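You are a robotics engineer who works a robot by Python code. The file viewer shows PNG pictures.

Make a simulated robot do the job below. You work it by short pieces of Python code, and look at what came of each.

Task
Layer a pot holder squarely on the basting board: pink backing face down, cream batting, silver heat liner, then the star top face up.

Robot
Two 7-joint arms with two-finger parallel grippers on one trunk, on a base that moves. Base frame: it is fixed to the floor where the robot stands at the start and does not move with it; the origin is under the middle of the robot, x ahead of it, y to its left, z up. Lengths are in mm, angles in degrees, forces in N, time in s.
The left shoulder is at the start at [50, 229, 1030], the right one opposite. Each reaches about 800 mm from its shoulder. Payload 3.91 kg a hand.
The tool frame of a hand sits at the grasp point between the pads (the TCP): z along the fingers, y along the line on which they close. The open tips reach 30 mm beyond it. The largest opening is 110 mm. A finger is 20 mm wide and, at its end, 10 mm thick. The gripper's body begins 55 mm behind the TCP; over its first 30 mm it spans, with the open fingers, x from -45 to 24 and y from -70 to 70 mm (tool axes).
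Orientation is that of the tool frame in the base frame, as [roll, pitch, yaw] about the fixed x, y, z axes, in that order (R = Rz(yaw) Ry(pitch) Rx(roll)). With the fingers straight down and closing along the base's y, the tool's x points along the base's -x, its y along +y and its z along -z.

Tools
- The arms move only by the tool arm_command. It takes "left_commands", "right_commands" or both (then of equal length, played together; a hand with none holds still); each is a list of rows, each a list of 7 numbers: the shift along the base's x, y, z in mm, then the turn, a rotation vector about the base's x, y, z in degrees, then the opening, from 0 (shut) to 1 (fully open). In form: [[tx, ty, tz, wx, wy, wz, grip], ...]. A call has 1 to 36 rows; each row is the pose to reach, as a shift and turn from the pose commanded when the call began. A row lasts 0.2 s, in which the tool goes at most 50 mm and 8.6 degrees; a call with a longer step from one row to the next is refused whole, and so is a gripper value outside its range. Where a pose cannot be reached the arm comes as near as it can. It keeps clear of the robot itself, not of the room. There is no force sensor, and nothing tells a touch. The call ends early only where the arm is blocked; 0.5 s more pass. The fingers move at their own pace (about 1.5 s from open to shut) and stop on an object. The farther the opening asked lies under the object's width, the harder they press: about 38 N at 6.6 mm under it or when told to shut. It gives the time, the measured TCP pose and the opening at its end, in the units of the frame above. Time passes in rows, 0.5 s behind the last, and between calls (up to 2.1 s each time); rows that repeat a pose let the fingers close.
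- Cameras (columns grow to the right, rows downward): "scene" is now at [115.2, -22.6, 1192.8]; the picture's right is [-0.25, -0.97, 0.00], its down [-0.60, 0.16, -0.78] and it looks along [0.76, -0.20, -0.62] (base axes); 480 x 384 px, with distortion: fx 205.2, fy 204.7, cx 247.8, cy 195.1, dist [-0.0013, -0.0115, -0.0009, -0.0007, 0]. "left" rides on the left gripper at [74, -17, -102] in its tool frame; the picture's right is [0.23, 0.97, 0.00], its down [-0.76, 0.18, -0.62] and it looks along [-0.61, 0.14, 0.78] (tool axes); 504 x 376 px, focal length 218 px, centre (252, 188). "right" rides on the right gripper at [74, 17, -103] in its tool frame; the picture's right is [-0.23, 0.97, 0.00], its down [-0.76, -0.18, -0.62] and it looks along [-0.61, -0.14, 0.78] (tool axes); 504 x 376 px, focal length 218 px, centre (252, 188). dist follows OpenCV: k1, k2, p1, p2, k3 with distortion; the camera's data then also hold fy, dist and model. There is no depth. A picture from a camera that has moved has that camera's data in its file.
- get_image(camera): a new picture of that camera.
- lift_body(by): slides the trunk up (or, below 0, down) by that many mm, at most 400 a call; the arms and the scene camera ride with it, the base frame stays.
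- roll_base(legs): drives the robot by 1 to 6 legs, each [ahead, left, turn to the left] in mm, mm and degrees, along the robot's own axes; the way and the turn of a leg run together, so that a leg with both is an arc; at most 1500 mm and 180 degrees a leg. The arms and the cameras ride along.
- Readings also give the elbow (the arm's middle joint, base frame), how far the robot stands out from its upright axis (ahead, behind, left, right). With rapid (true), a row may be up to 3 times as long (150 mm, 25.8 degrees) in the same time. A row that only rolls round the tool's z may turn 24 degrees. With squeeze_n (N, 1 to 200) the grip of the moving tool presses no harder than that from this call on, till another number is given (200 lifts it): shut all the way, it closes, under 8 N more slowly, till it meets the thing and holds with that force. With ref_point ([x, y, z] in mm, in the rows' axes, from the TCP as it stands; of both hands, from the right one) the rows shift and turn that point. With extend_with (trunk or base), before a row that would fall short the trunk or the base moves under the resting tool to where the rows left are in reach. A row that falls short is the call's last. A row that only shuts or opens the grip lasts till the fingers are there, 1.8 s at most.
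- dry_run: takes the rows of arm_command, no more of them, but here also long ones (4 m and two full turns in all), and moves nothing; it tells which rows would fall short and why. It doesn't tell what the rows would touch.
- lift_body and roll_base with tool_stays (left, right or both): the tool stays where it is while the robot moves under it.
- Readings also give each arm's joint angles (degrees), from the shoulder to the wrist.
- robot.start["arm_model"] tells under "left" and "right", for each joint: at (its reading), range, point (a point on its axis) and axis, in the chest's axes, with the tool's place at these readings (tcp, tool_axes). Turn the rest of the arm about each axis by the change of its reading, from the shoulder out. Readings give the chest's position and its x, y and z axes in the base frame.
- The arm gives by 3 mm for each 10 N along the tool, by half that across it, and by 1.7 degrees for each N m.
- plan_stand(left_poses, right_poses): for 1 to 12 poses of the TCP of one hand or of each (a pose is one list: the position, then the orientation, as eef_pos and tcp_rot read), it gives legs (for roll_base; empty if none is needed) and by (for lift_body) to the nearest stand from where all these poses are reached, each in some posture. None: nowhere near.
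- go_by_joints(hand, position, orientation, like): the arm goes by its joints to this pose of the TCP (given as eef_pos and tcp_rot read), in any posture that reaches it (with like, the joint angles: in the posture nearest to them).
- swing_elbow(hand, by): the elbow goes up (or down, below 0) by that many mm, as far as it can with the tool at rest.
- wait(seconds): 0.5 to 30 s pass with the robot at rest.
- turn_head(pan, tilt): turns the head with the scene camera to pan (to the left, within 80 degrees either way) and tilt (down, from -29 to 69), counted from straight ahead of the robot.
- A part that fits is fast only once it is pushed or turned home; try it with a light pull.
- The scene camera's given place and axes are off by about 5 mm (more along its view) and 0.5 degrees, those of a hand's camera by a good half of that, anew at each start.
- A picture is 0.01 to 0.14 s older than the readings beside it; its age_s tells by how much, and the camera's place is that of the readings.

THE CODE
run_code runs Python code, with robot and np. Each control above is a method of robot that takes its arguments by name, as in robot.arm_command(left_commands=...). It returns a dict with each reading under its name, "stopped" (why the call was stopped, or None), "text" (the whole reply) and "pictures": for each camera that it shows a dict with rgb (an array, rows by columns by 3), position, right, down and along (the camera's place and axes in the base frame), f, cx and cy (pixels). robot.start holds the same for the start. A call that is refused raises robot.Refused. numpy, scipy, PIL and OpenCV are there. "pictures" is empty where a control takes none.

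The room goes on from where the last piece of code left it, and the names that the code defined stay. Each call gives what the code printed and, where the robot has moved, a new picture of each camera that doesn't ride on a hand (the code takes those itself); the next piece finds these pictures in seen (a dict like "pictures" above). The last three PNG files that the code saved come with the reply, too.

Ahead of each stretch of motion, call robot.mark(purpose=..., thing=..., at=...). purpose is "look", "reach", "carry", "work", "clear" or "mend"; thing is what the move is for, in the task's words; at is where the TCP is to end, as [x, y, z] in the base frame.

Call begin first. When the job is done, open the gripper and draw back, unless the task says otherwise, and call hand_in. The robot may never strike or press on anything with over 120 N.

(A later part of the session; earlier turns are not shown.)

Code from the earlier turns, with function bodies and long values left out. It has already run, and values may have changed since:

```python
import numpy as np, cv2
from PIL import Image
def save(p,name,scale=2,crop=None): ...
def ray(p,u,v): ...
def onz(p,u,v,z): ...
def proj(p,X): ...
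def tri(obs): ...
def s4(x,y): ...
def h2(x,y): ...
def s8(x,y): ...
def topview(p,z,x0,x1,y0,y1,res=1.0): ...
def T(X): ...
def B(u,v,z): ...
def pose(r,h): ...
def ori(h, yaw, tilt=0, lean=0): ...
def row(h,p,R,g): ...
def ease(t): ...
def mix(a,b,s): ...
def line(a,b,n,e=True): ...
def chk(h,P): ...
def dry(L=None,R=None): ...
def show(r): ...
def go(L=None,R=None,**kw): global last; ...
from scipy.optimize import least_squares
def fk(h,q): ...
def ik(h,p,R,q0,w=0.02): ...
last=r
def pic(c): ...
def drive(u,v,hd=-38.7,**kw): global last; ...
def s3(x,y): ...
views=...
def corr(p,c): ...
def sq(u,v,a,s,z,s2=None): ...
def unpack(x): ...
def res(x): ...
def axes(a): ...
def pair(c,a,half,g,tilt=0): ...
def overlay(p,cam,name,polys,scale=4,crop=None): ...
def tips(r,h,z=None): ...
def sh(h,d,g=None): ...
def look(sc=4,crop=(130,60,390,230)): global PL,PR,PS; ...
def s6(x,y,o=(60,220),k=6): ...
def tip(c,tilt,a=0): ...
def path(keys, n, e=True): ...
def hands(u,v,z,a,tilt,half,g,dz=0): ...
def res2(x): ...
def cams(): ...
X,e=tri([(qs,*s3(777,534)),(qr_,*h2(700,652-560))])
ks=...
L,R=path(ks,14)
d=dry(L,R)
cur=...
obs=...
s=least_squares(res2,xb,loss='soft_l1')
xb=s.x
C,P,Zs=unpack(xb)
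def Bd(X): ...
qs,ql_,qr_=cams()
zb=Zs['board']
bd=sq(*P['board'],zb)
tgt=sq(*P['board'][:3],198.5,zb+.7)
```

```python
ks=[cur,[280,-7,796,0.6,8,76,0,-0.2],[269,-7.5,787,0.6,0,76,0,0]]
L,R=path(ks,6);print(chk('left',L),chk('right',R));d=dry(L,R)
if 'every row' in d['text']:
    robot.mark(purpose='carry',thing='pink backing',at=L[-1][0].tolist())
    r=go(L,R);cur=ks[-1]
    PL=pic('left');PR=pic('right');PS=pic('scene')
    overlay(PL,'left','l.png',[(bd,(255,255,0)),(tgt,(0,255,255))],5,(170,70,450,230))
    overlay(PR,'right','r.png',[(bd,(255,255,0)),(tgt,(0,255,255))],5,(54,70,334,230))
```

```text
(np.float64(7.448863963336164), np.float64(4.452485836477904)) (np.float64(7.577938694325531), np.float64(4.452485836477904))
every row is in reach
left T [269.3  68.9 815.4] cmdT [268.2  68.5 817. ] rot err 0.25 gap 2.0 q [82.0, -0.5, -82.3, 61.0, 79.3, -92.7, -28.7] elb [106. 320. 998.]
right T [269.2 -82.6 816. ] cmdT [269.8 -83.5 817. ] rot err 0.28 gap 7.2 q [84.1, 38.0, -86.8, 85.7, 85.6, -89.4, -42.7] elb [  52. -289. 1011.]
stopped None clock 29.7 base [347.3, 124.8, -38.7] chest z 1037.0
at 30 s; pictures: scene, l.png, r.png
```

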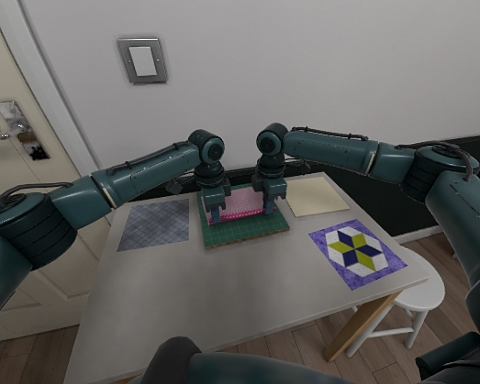

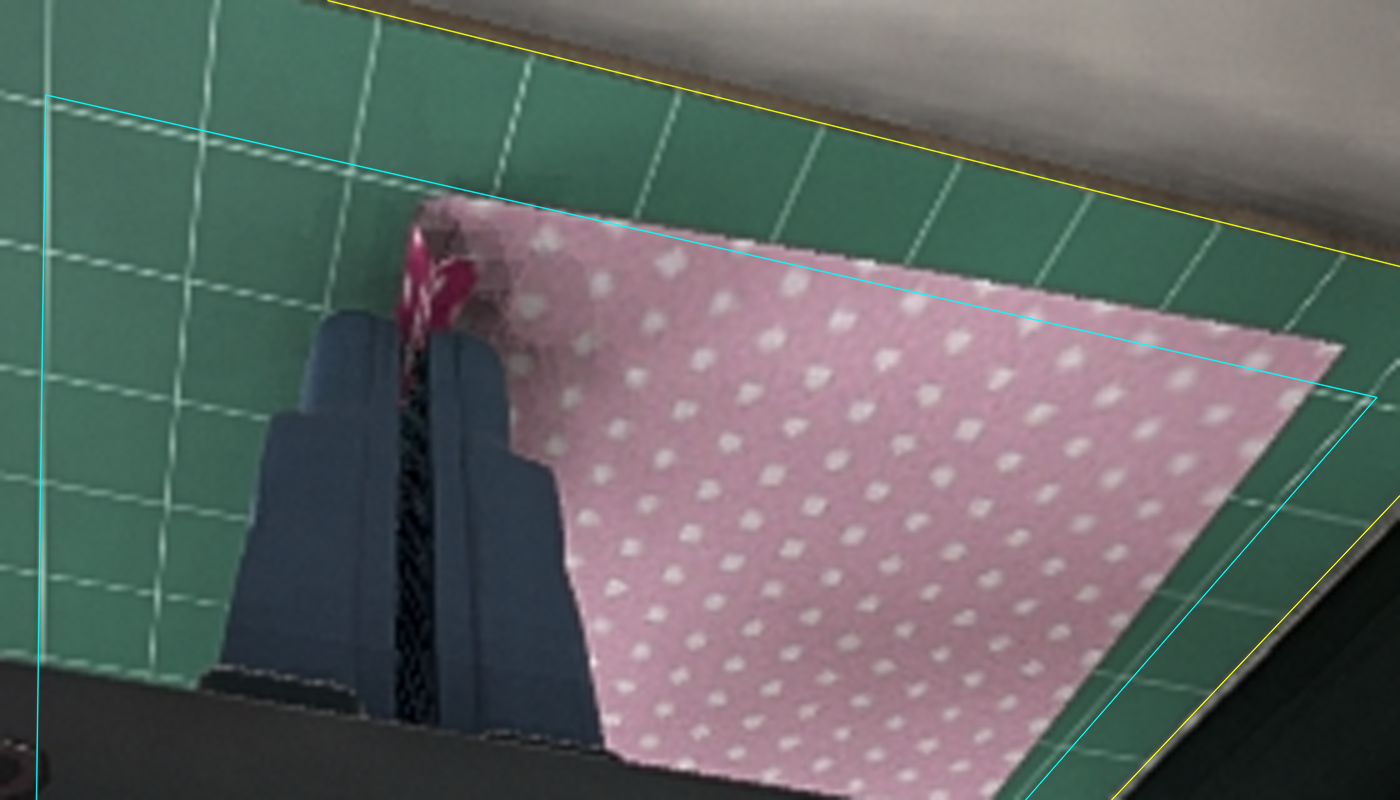

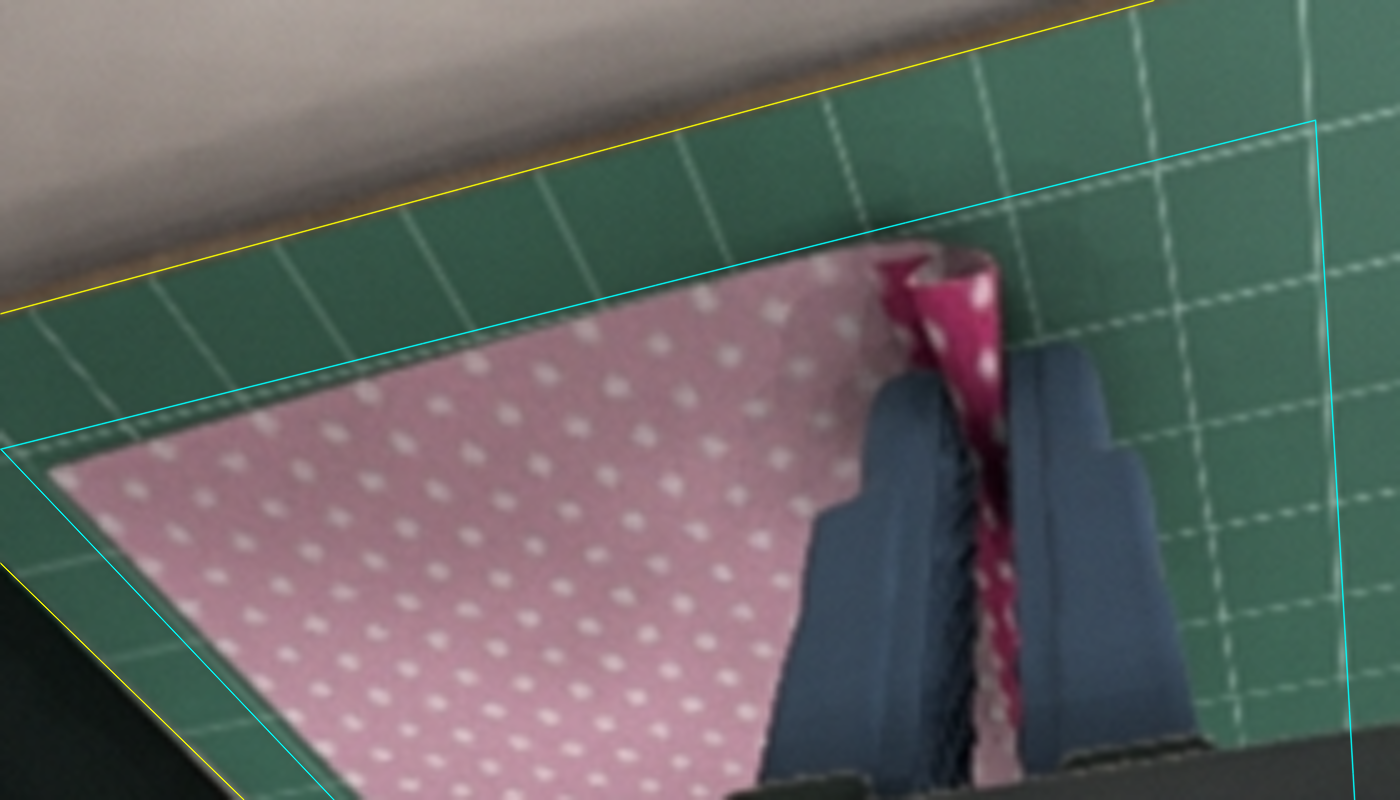

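```python
k=[cur[0]+20,cur[1]+0.3,789,0.6,0,76,0.42,0]
L,R=path([cur,k],4,False)
robot.mark(purpose='clear',thing='pink backing',at=L[-1][0].tolist())
r=go(L,R);cur=k
look(5,(150,70,360,200))
save(PS,'s.png',8,(180,150,310,260))
```

```text
left T [289.1  68.2 818.7] cmdT [288.2  68.8 819. ] rot err 0.22 gap 46.1 q [82.7, -3.2, -81.9, 53.3, 79.3, -92.4, -33.6] elb [103. 305. 997.]
right T [289.3 -83.  818.5] cmdT [289.8 -83.2 819. ] rot err 0.51 gap 46.4 q [84.4, 35.1, -86.4, 79.4, 85.7, -89.8, -46.1] elb [  60. -277. 1016.]
stopped None clock 31.0 base [347.3, 124.8, -38.7] chest z 1037.0
at 31 s; pictures: scene, h.png, s.png
```

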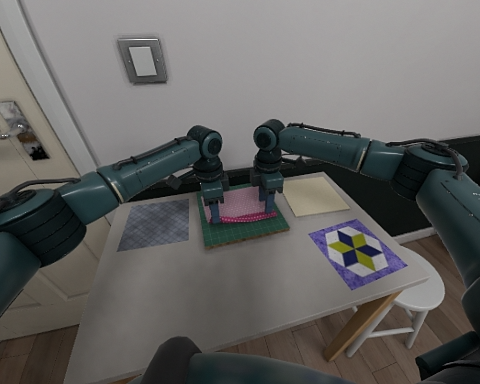

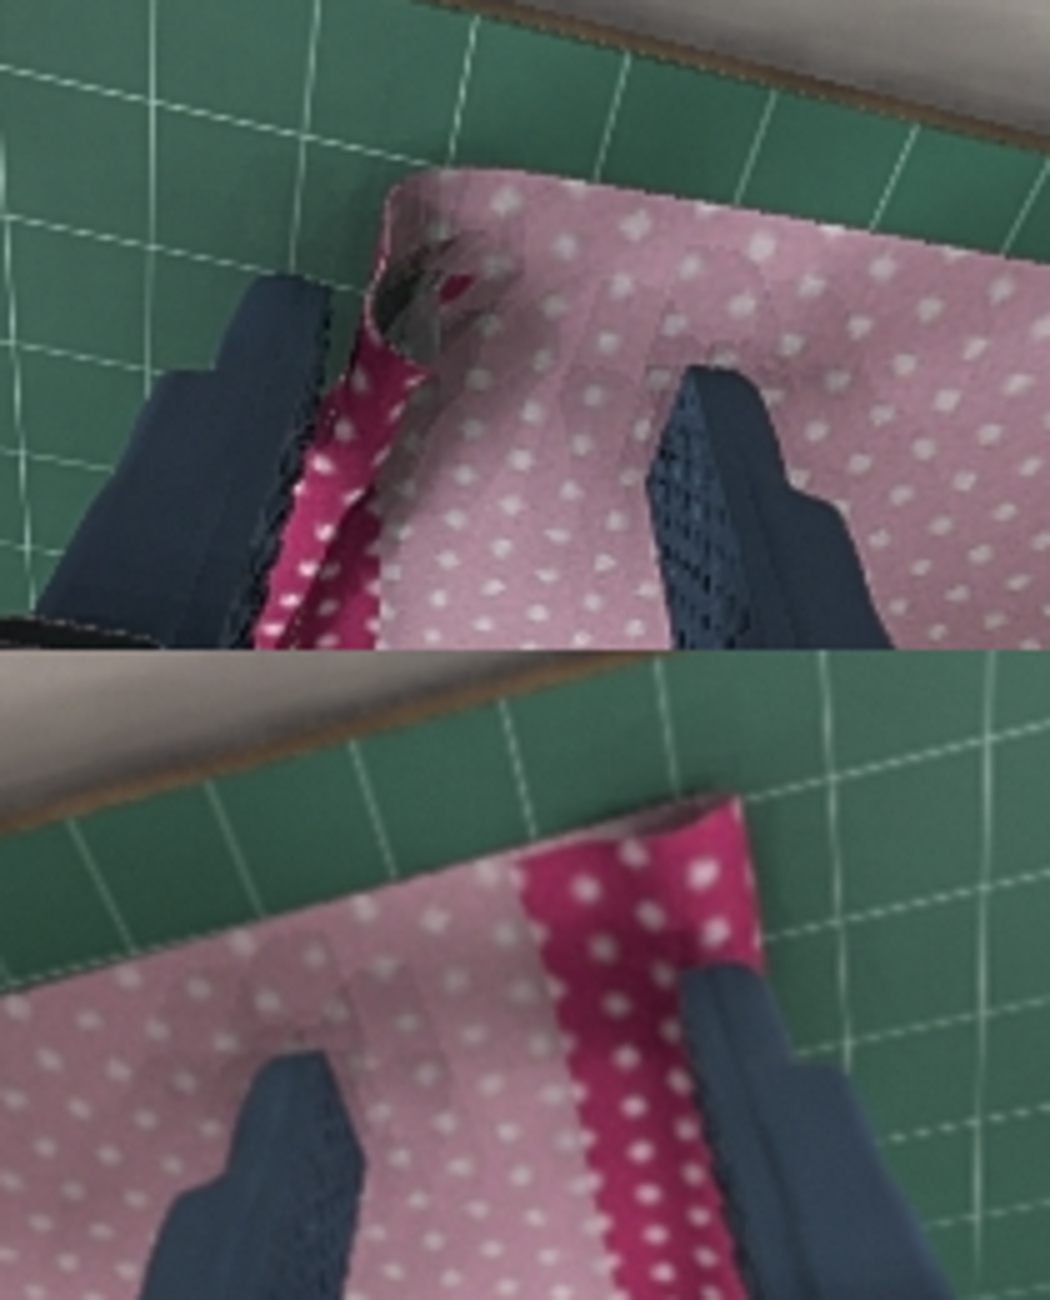

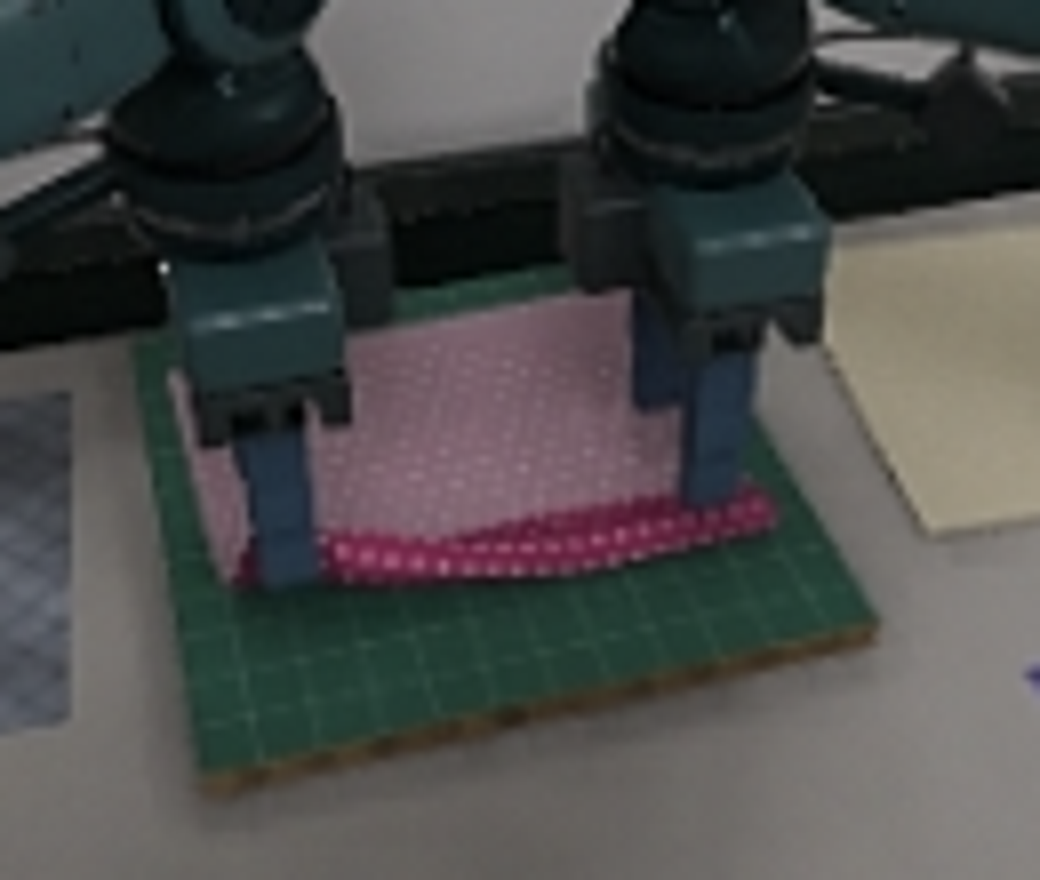

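```python
PL=pic('left');PR=pic('right');PS=pic('scene')
qs,ql_,qr_=cams()
save(PL,'l.png',12,(190,90,280,210));save(PR,'r.png',10,(230,85,330,220))
def cp(x,y,o=(150,70),k=5): return (o[0]+(x+.5)/k-.5,o[1]+(y+.5)/k-.5)
for n,c in [('edge corner',(514,858)),('edge in',(612,1290)),('crest',(625,840)),('fold',(740,795))]:
    print(n,[Bd(onz(qr_,*cp(c[0],c[1]-650),z)).round(1) for z in (773,778,783)])
for n,c in [('base',(400,183)),('top',(365,320)),('top2',(432,376)),('foot',(472,278)),('foot in',(380,600))]:
    print(n,[Bd(onz(ql_,*cp(*c),z)).round(1) for z in (773,783,793,800)])
print([Bd(t).round(1).tolist() for h in('left','right') for t in tips(last,h)])
```

```text
edge corner [array([-34.7, -97.7, 773. ]), array([-35.1, -99.4, 778. ]), array([ -35.5, -101.2,  783. ])]
edge in [array([-33.3, -18.2, 773. ]), array([-33.7, -22.6, 778. ]), array([-34.1, -27.1, 783. ])]
crest [array([-49.7, -96.4, 773. ]), array([-49.5, -98.2, 778. ]), array([ -49.4, -100. ,  783. ])]
fold [array([-65.2, -98.5, 773. ]), array([ -64.5, -100.2,  778. ]), array([ -63.9, -101.9,  783. ])]
base [array([-47.4,  96.3, 773. ]), array([-47.2,  99.7, 783. ]), array([-46.9, 103.1, 793. ]), array([-46.8, 105.5, 800. ])]
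top [array([-49.3,  75.5, 773. ]), array([-49. ,  80.3, 783. ]), array([-48.6,  85.1, 793. ]), array([-48.3,  88.5, 800. ])]
top2 [array([-38.1,  68.7, 773. ]), array([-38.5,  74. , 783. ]), array([-38.9,  79.2, 793. ]), array([-39.1,  82.9, 800. ])]
foot [array([-35.2,  85.3, 773. ]), array([-35.8,  89.4, 783. ]), array([-36.4,  93.6, 793. ]), array([-36.8,  96.5, 800. ])]
foot in [array([-39.4,  23.3, 773. ]), array([-39.7,  31.6, 783. ]), array([-40. ,  39.9, 793. ]), array([-40.2,  45.7, 800. ])]
[[[-4.0, 84.2, 788.7], [-4.1, 64.2, 788.7], [5.9, 64.1, 788.7], [6.0, 84.1, 788.7]], [[-50.1, 84.6, 788.7], [-50.2, 64.6, 788.7], [-60.2, 64.7, 788.7], [-60.1, 84.7, 788.7]], [[-53.5, -86.3, 788.6], [-53.2, -66.3, 788.7], [-63.2, -66.2, 788.8], [-63.5, -86.2, 788.7]], [[-7.1, -87.0, 788.3], [-6.8, -67.0, 788.4], [3.2, -67.2, 788.3], [2.9, -87.2, 788.3]]]
at 31 s; pictures: l.png, r.png
```

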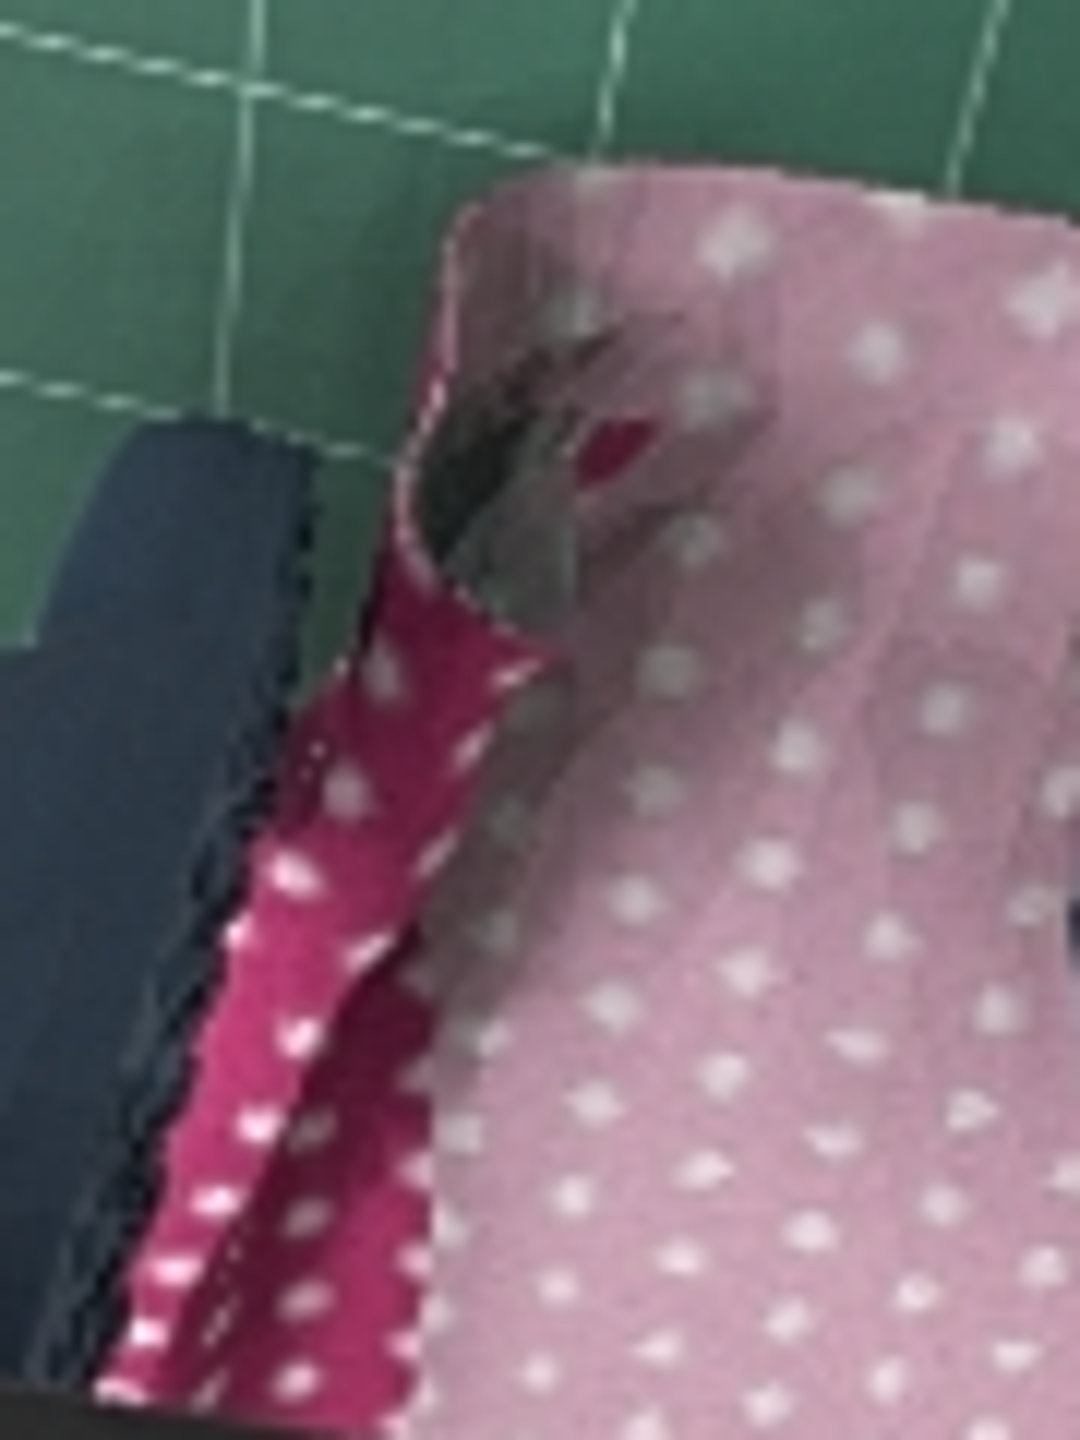

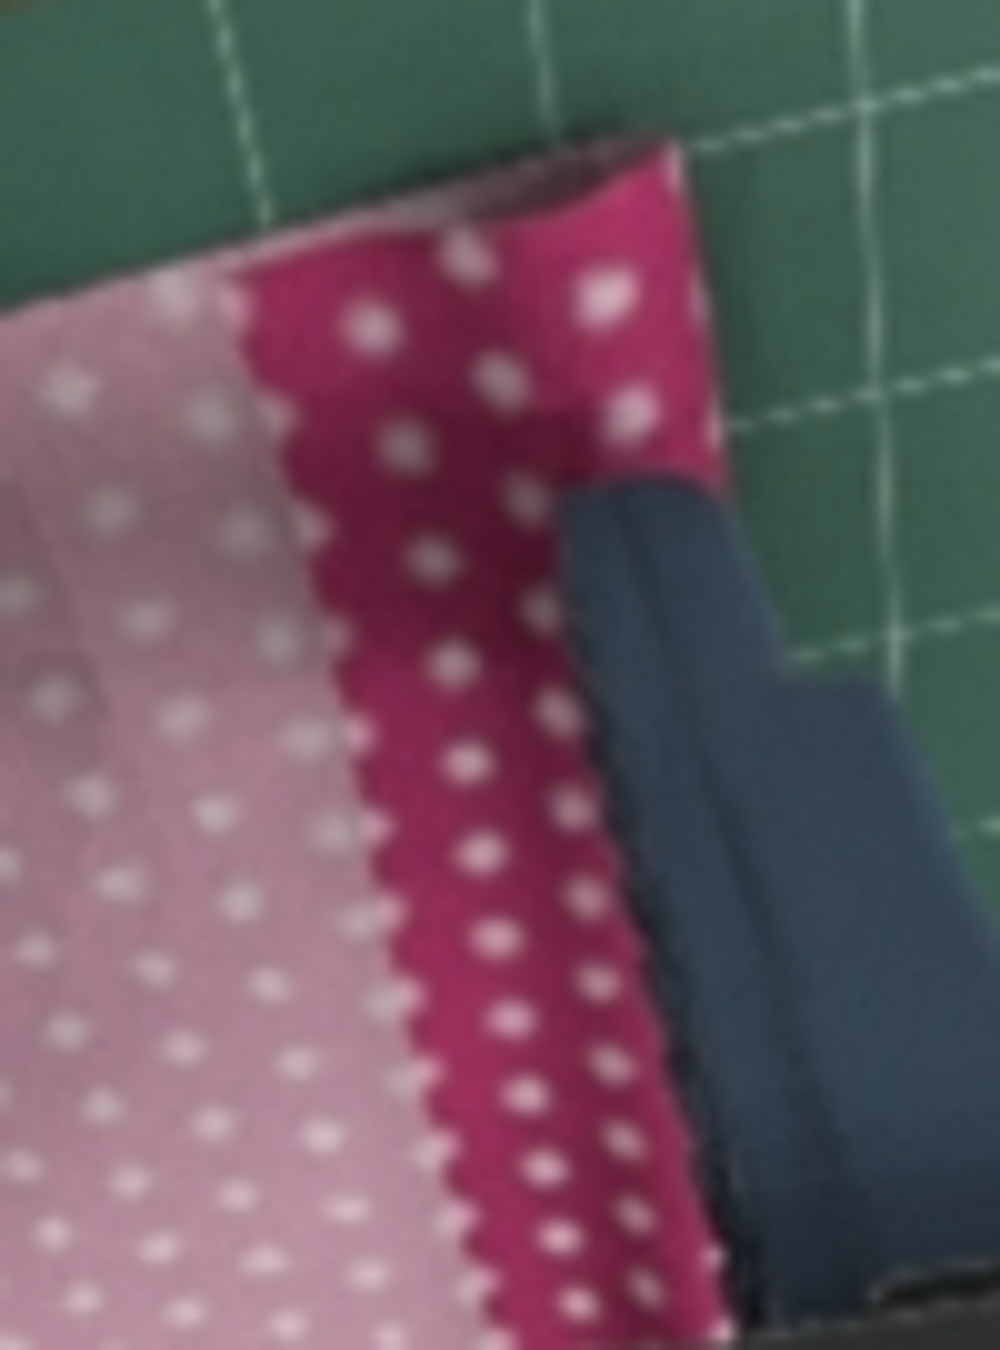

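```python
ks=[cur,[274,-7.3,793,0.8,-1,76,0.42,0],[268,-7.3,808,1.0,-3,76,0.42,0]]
L,R=path(ks,5)
robot.mark(purpose='clear',thing='pink backing',at=L[-1][0].tolist())
r=go(L,R);cur=ks[-1]
look(5,(150,70,360,200))
save(PS,'s.png',8,(180,150,310,260))
```

```text
left T [269.   68.4 838.2] cmdT [268.2  68.7 838. ] rot err 0.49 gap 46.1 q [83.4, -1.7, -80.3, 58.0, 81.3, -96.3, -30.4] elb [ 105.  314. 1006.]
right T [271.  -83.6 835.2] cmdT [270.9 -83.3 838. ] rot err 0.33 gap 46.4 q [86.2, 36.9, -86.3, 82.9, 89.0, -93.0, -44.8] elb [  58. -287. 1021.]
stopped None clock 32.3 base [347.3, 124.8, -38.7] chest z 1038.4
at 32 s; pictures: scene, h.png, s.png
```

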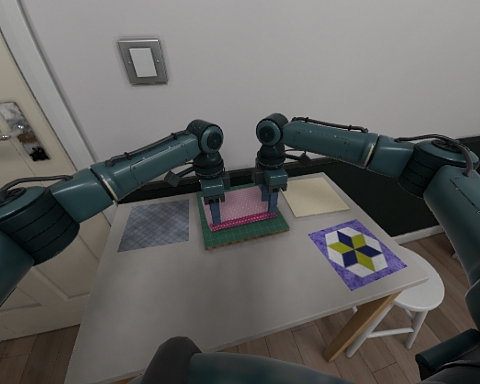

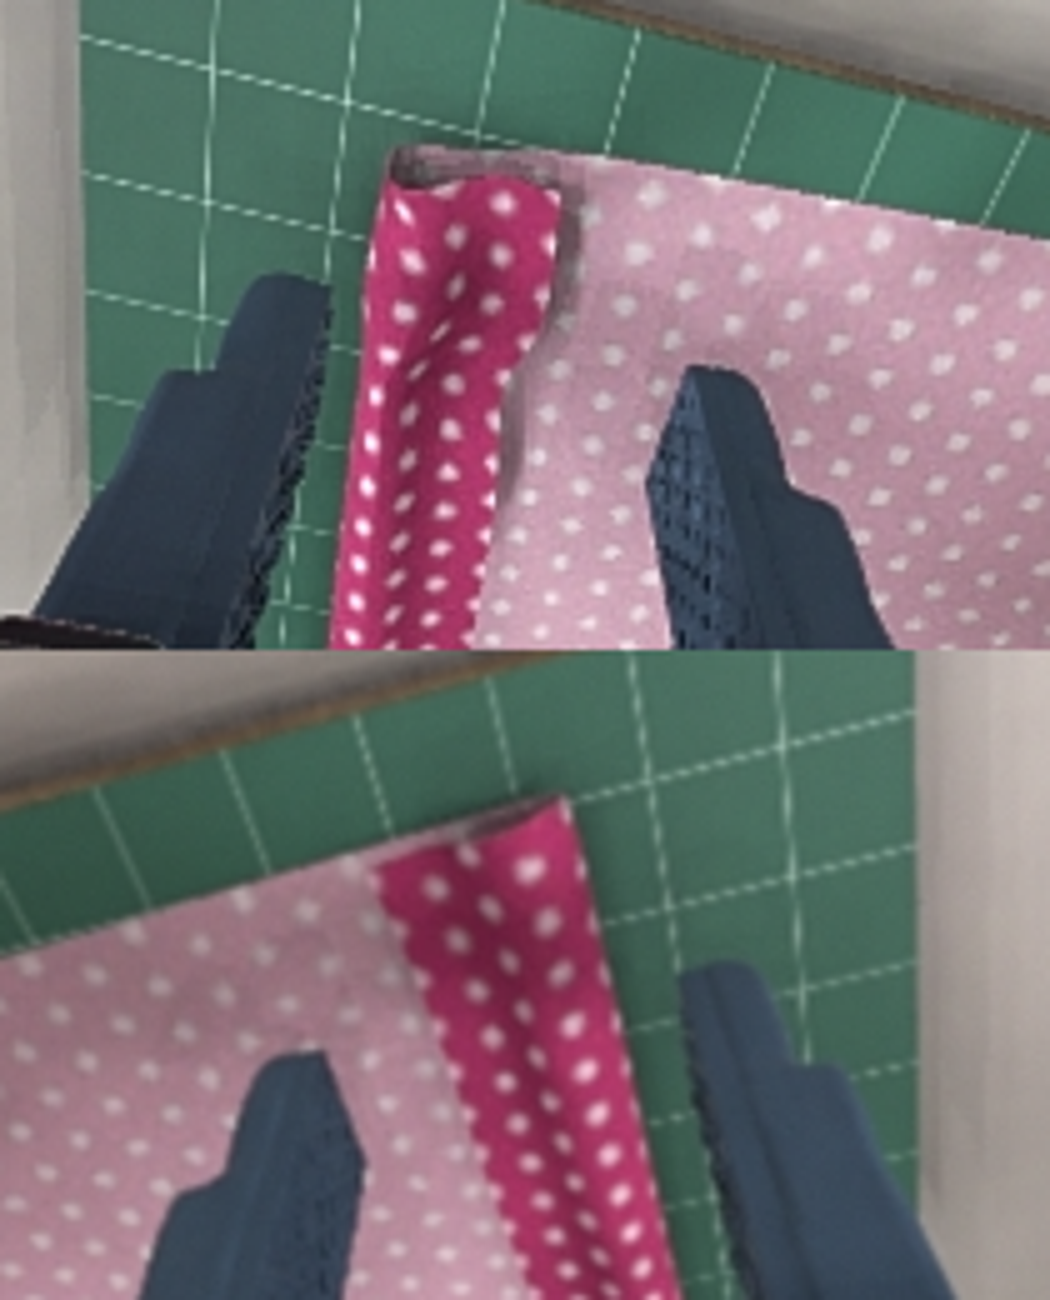

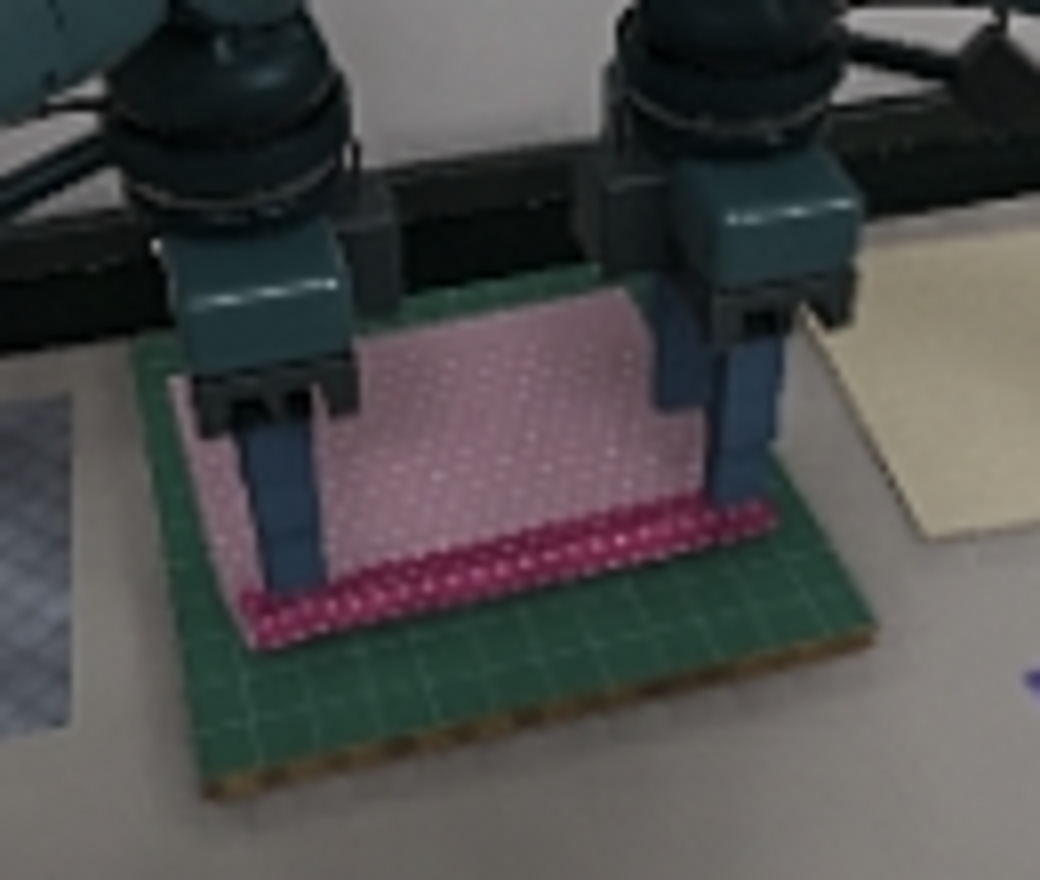

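```python
def bkey(x,y,z,a=0,tilt=0,half=76,g=0,dz=0):
    u,v,ab,_=P['board'];e1,e2=axes(ab);p=T(B(u,v,z)+x*e1+y*e2);return [p[0],p[1],z,ab+a,tilt,half,g,dz]
ks=[cur,bkey(-20,0,798,0,-4,62,0.10),bkey(-13,0,783,0,-4,60,0.055),bkey(-13,0,771,0,-4,60,0.055)]
L,R=path(ks,9);print(chk('left',L),chk('right',R));d=dry(L,R)
if 'every row' in d['text']:
    robot.mark(purpose='mend',thing='pink backing',at=L[-1][0].tolist())
    r=go(L,R);cur=ks[-1]
    look(5,(150,70,360,200))
```

```text
(np.float64(10.63404278136607), np.float64(0.31908349373281364)) (np.float64(10.633728086060072), np.float64(0.31908349373281364))
every row is in reach
left T [307.3  54.  803.4] cmdT [305.6  54.1 800.9] rot err 0.42 gap 6.3 q [82.2, -13.6, -80.7, 31.4, 79.3, -91.7, -44.5] elb [  93.  252. 1004.]
right T [306.3 -65.8 804.8] cmdT [308.  -65.9 800.9] rot err 0.41 gap 5.8 q [83.2, 28.3, -86.9, 68.9, 86.8, -90.6, -50.7] elb [  79. -243. 1007.]
stopped None clock 34.7 base [347.3, 124.8, -38.7] chest z 1038.5
at 35 s; pictures: scene, h.png
```

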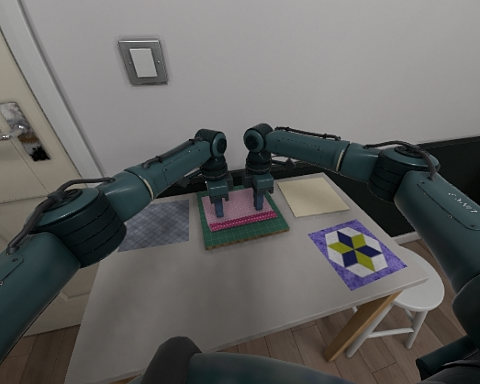

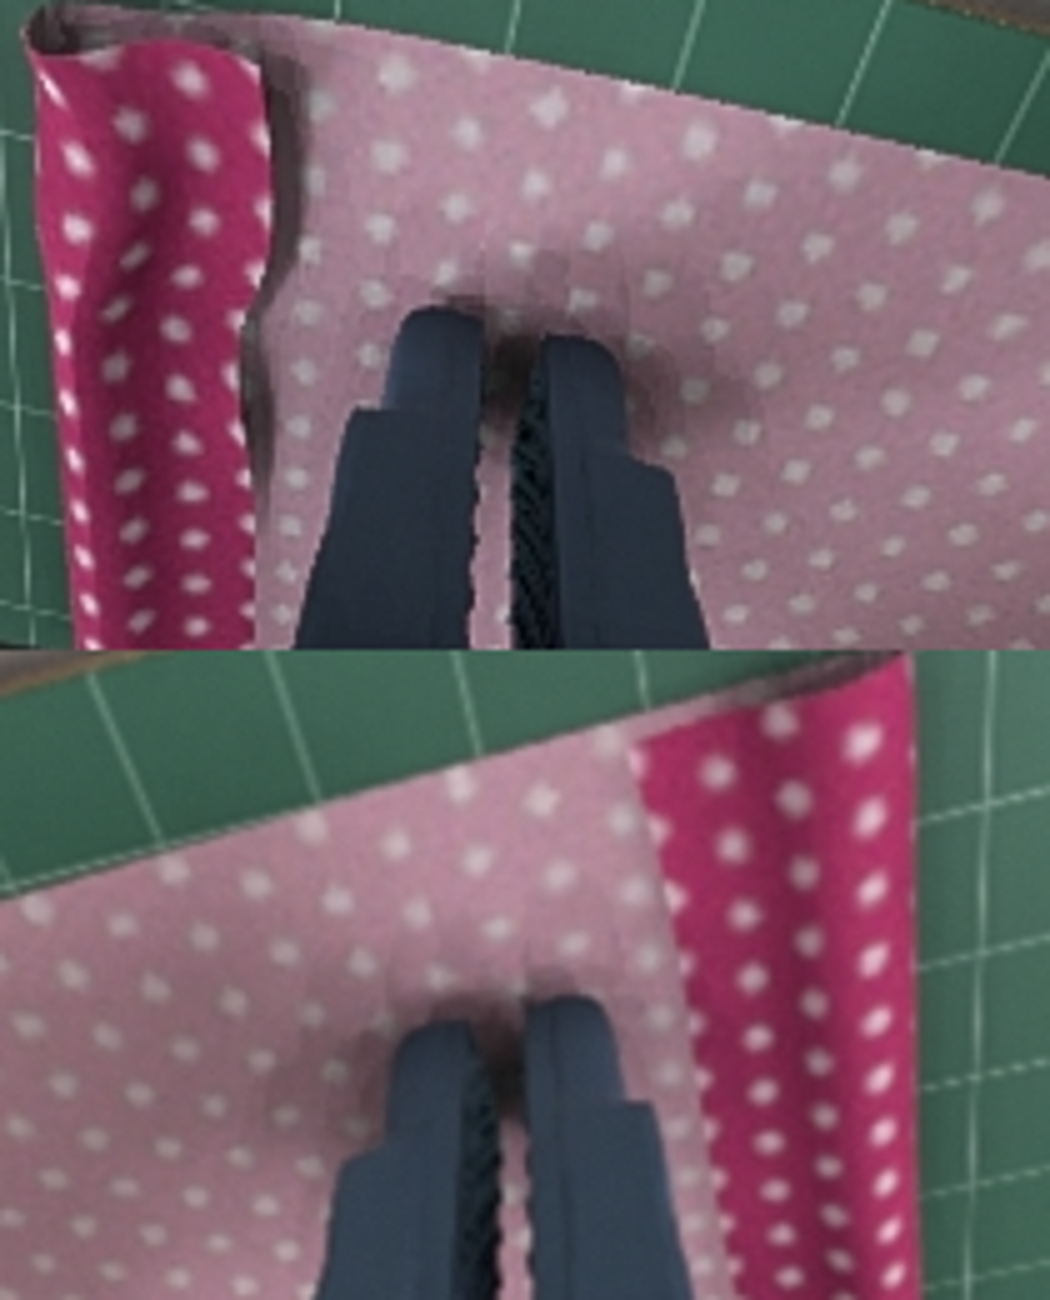

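```python
def sweepkey(gap,xpin=-10,z0=771.3,al=4): 
    d=gap/2; return bkey(xpin-d*np.cos(np.radians(al)),0,z0+(d-3)*np.sin(np.radians(al)),0,-al,60,gap/110)
k=sweepkey(52)
L,R=path([cur,k],7,False)
robot.mark(purpose='mend',thing='pink backing',at=L[-1][0].tolist())
r=go(L,R);cur=k
look(4,(120,30,390,200))
save(PS,'s.png',8,(180,150,310,260))
```

```text
left T [286.7  53.2 805. ] cmdT [282.7  53.6 802.8] rot err 0.84 gap 52.4 q [80.8, -8.1, -80.6, 45.2, 78.7, -93.1, -36.6] elb [ 99. 279. 992.]
right T [282.8 -65.4 804.6] cmdT [285.1 -66.4 802.8] rot err 0.4 gap 51.9 q [82.7, 32.0, -86.4, 76.8, 86.7, -90.9, -46.5] elb [  73. -264. 1004.]
stopped None clock 37.1 base [347.3, 124.8, -38.7] chest z 1038.4
at 37 s; pictures: scene, h.png, s.png
```

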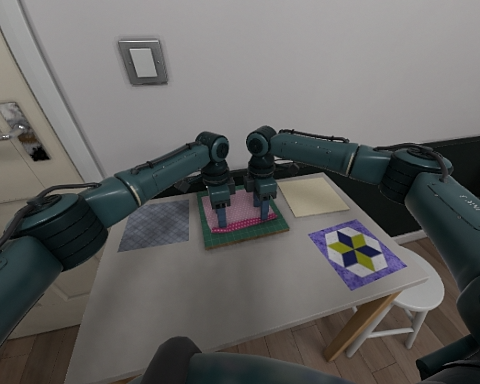

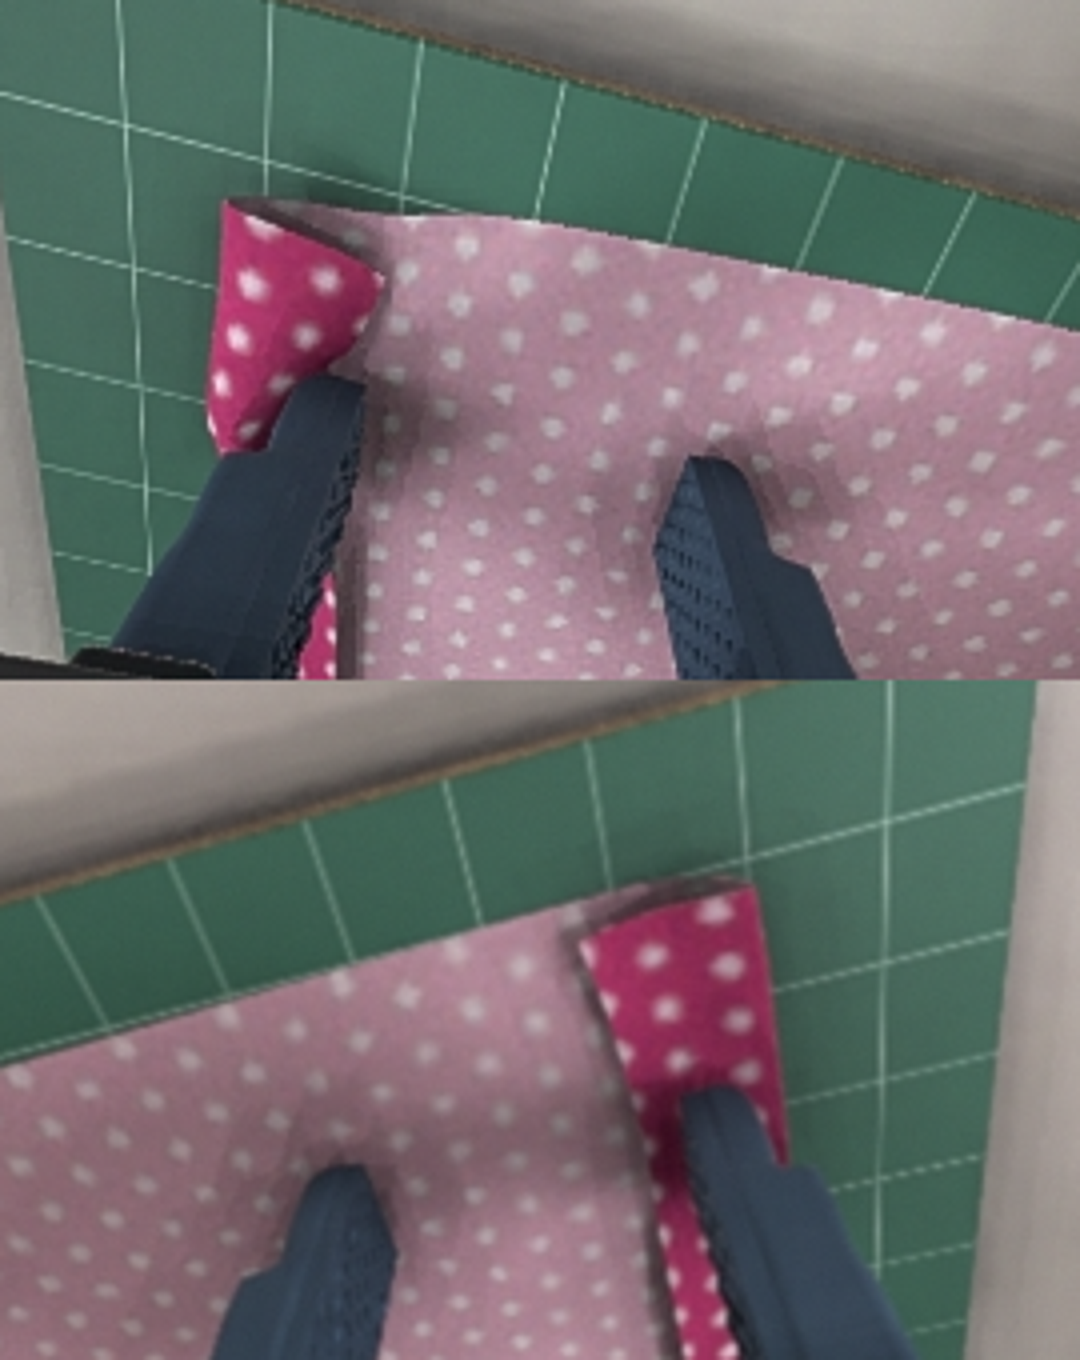

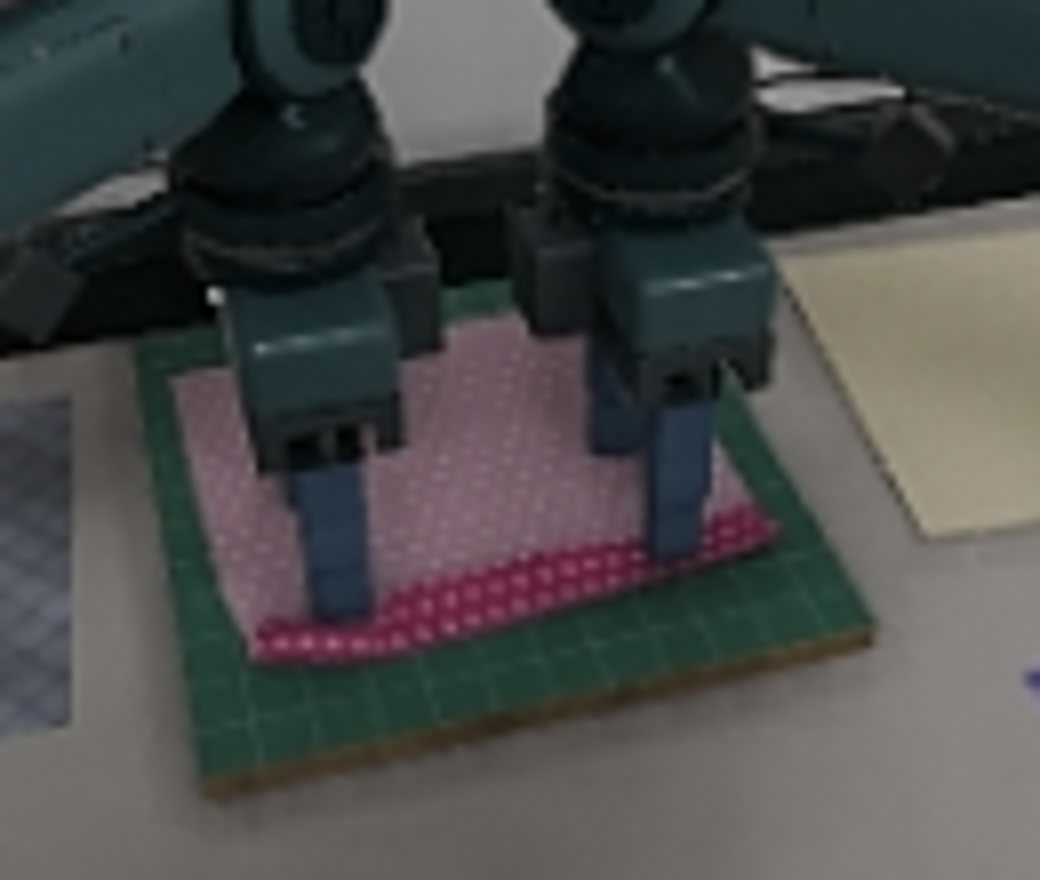

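```python
k=sweepkey(94,al=2.8)
L,R=path([cur,k],7,False)
r=go(L,R);cur=k
look(4,(90,30,420,200))
save(PS,'s.png',8,(180,150,310,260))
```

```text
left T [263.2  53.6 805. ] cmdT [261.   53.2 803.4] rot err 0.72 gap 93.7 q [80.9, -3.6, -82.4, 57.0, 79.8, -92.8, -29.1] elb [105. 304. 988.]
right T [263.9 -67.5 806. ] cmdT [263.4 -66.8 803.4] rot err 0.56 gap 93.9 q [83.7, 35.8, -88.0, 84.8, 86.9, -89.3, -42.1] elb [  61. -279. 1010.]
stopped None clock 39.1 base [347.3, 124.8, -38.7] chest z 1036.1
at 39 s; pictures: scene, h.png, s.png
```

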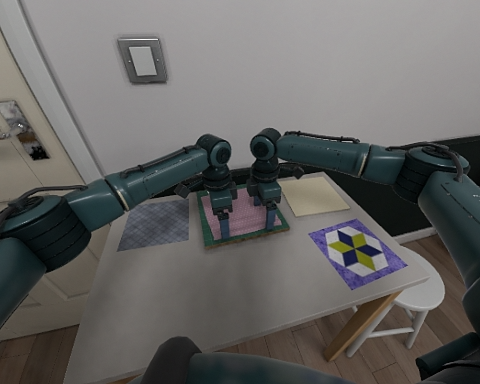

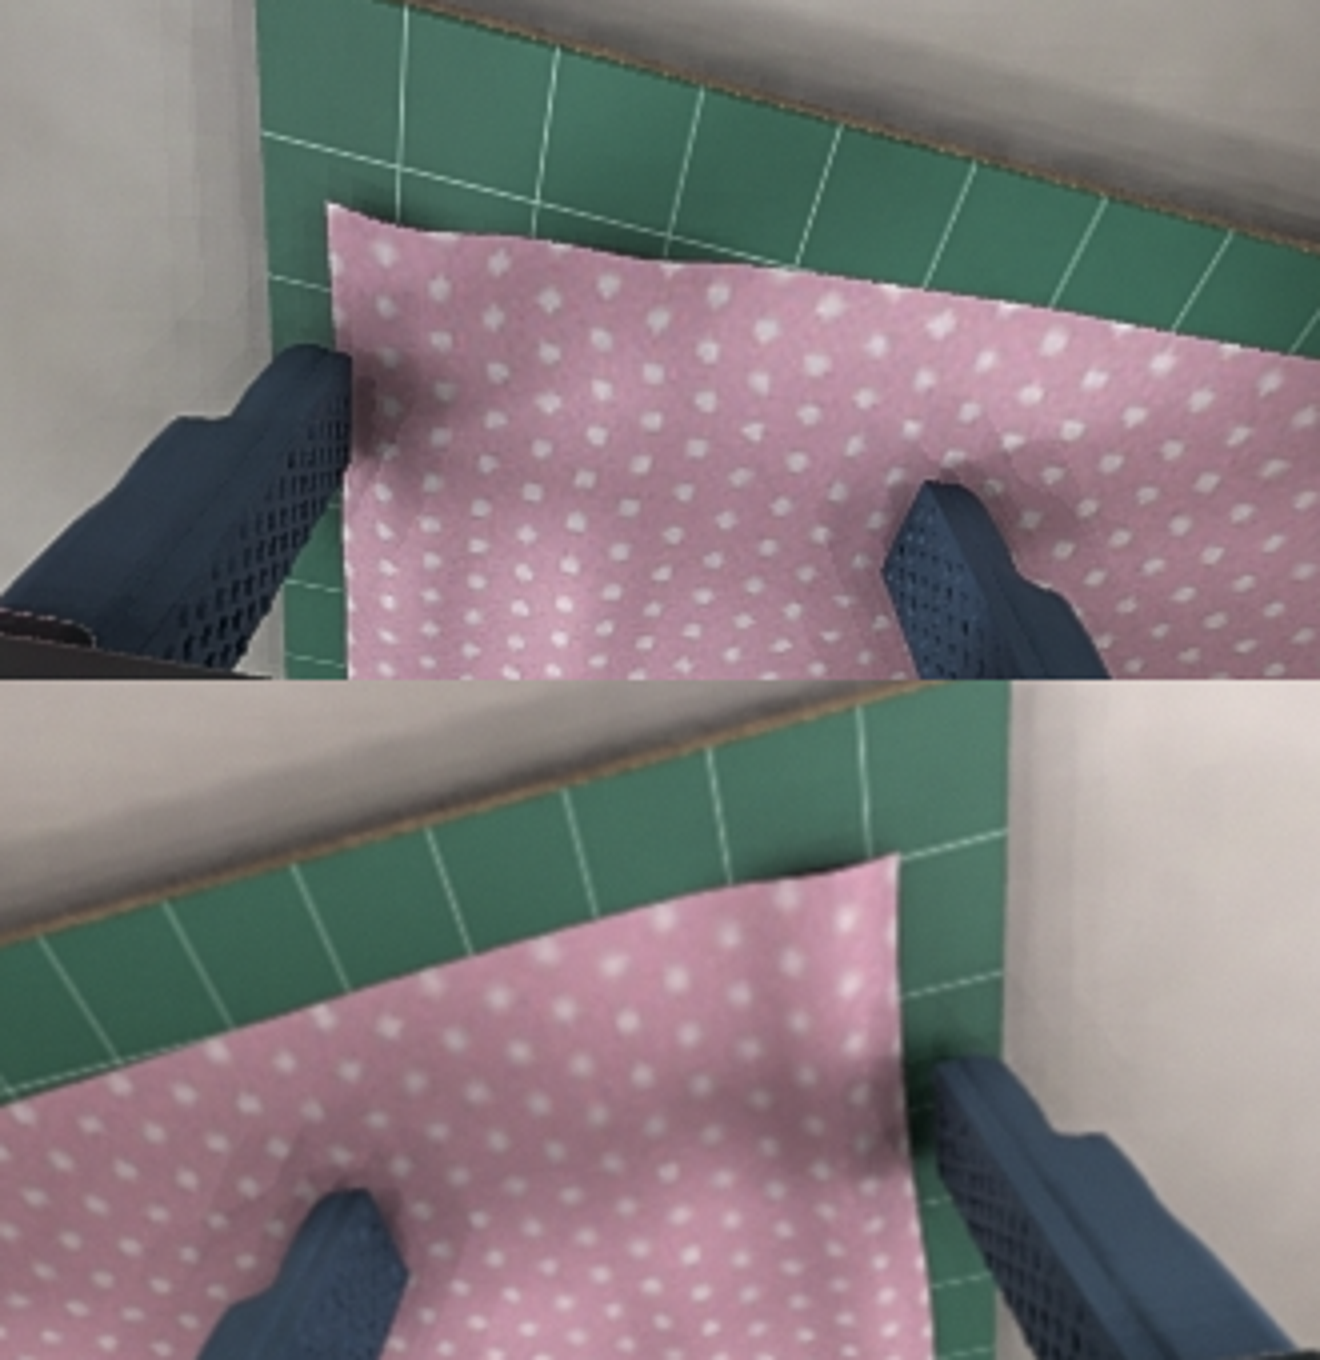

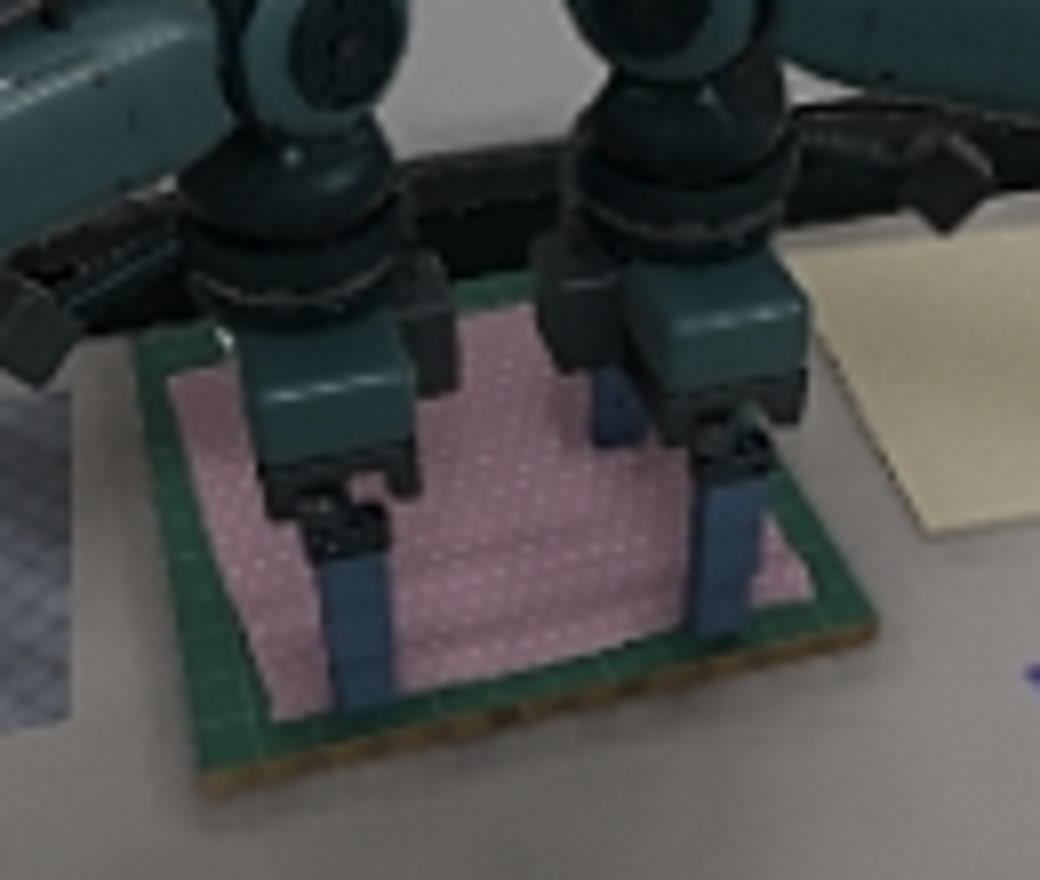

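```python
def btop(p,cam,z,half=130,res=0.25):
    q=corr(p,C[cam]);u,v,a,_=P['board'];e1,e2=axes(a)
    xs=np.arange(half,-half,-res);X,Y=np.meshgrid(xs,xs,indexing='ij')
    W=B(u,v,z)+X.reshape(-1,1)*e1+Y.reshape(-1,1)*e2
    uv=proj(q,W).astype(np.float32).reshape(X.shape+(2,))
    a=cv2.remap(np.asarray(p['rgb']).astype(np.uint8),uv[...,0],uv[...,1],cv2.INTER_CUBIC)
    return a
def gridded(a,sqs,half=130,res=0.25):
    a=a.copy()
    for (cx,cy,s,col) in sqs:
        f=lambda x,y:(int(round((half-y)/res)),int(round((half-x)/res)))
        cv2.rectangle(a,f(cx+s/2,cy+s/2),f(cx-s/2,cy-s/2),col,1)
    return a
def tops(z,sqs,name='t.png',res=0.25):
    a=btop(PL,'left',z,res=res);b=btop(PR,'right',z,res=res);n=a.shape[1]//2
    a[:,n:]=b[:,n:]
    Image.fromarray(gridded(a,sqs,res=res)).save(name)
tops(772.5,[(0,0,235,(255,255,0)),(0,0,200,(0,255,255))])
Image.fromarray(gridded(btop(PS,'scene',772.5),[(0,0,235,(255,255,0)),(0,0,200,(0,255,255))])).save('s.png')
```

```text
at 39 s; pictures: t.png, s.png
```

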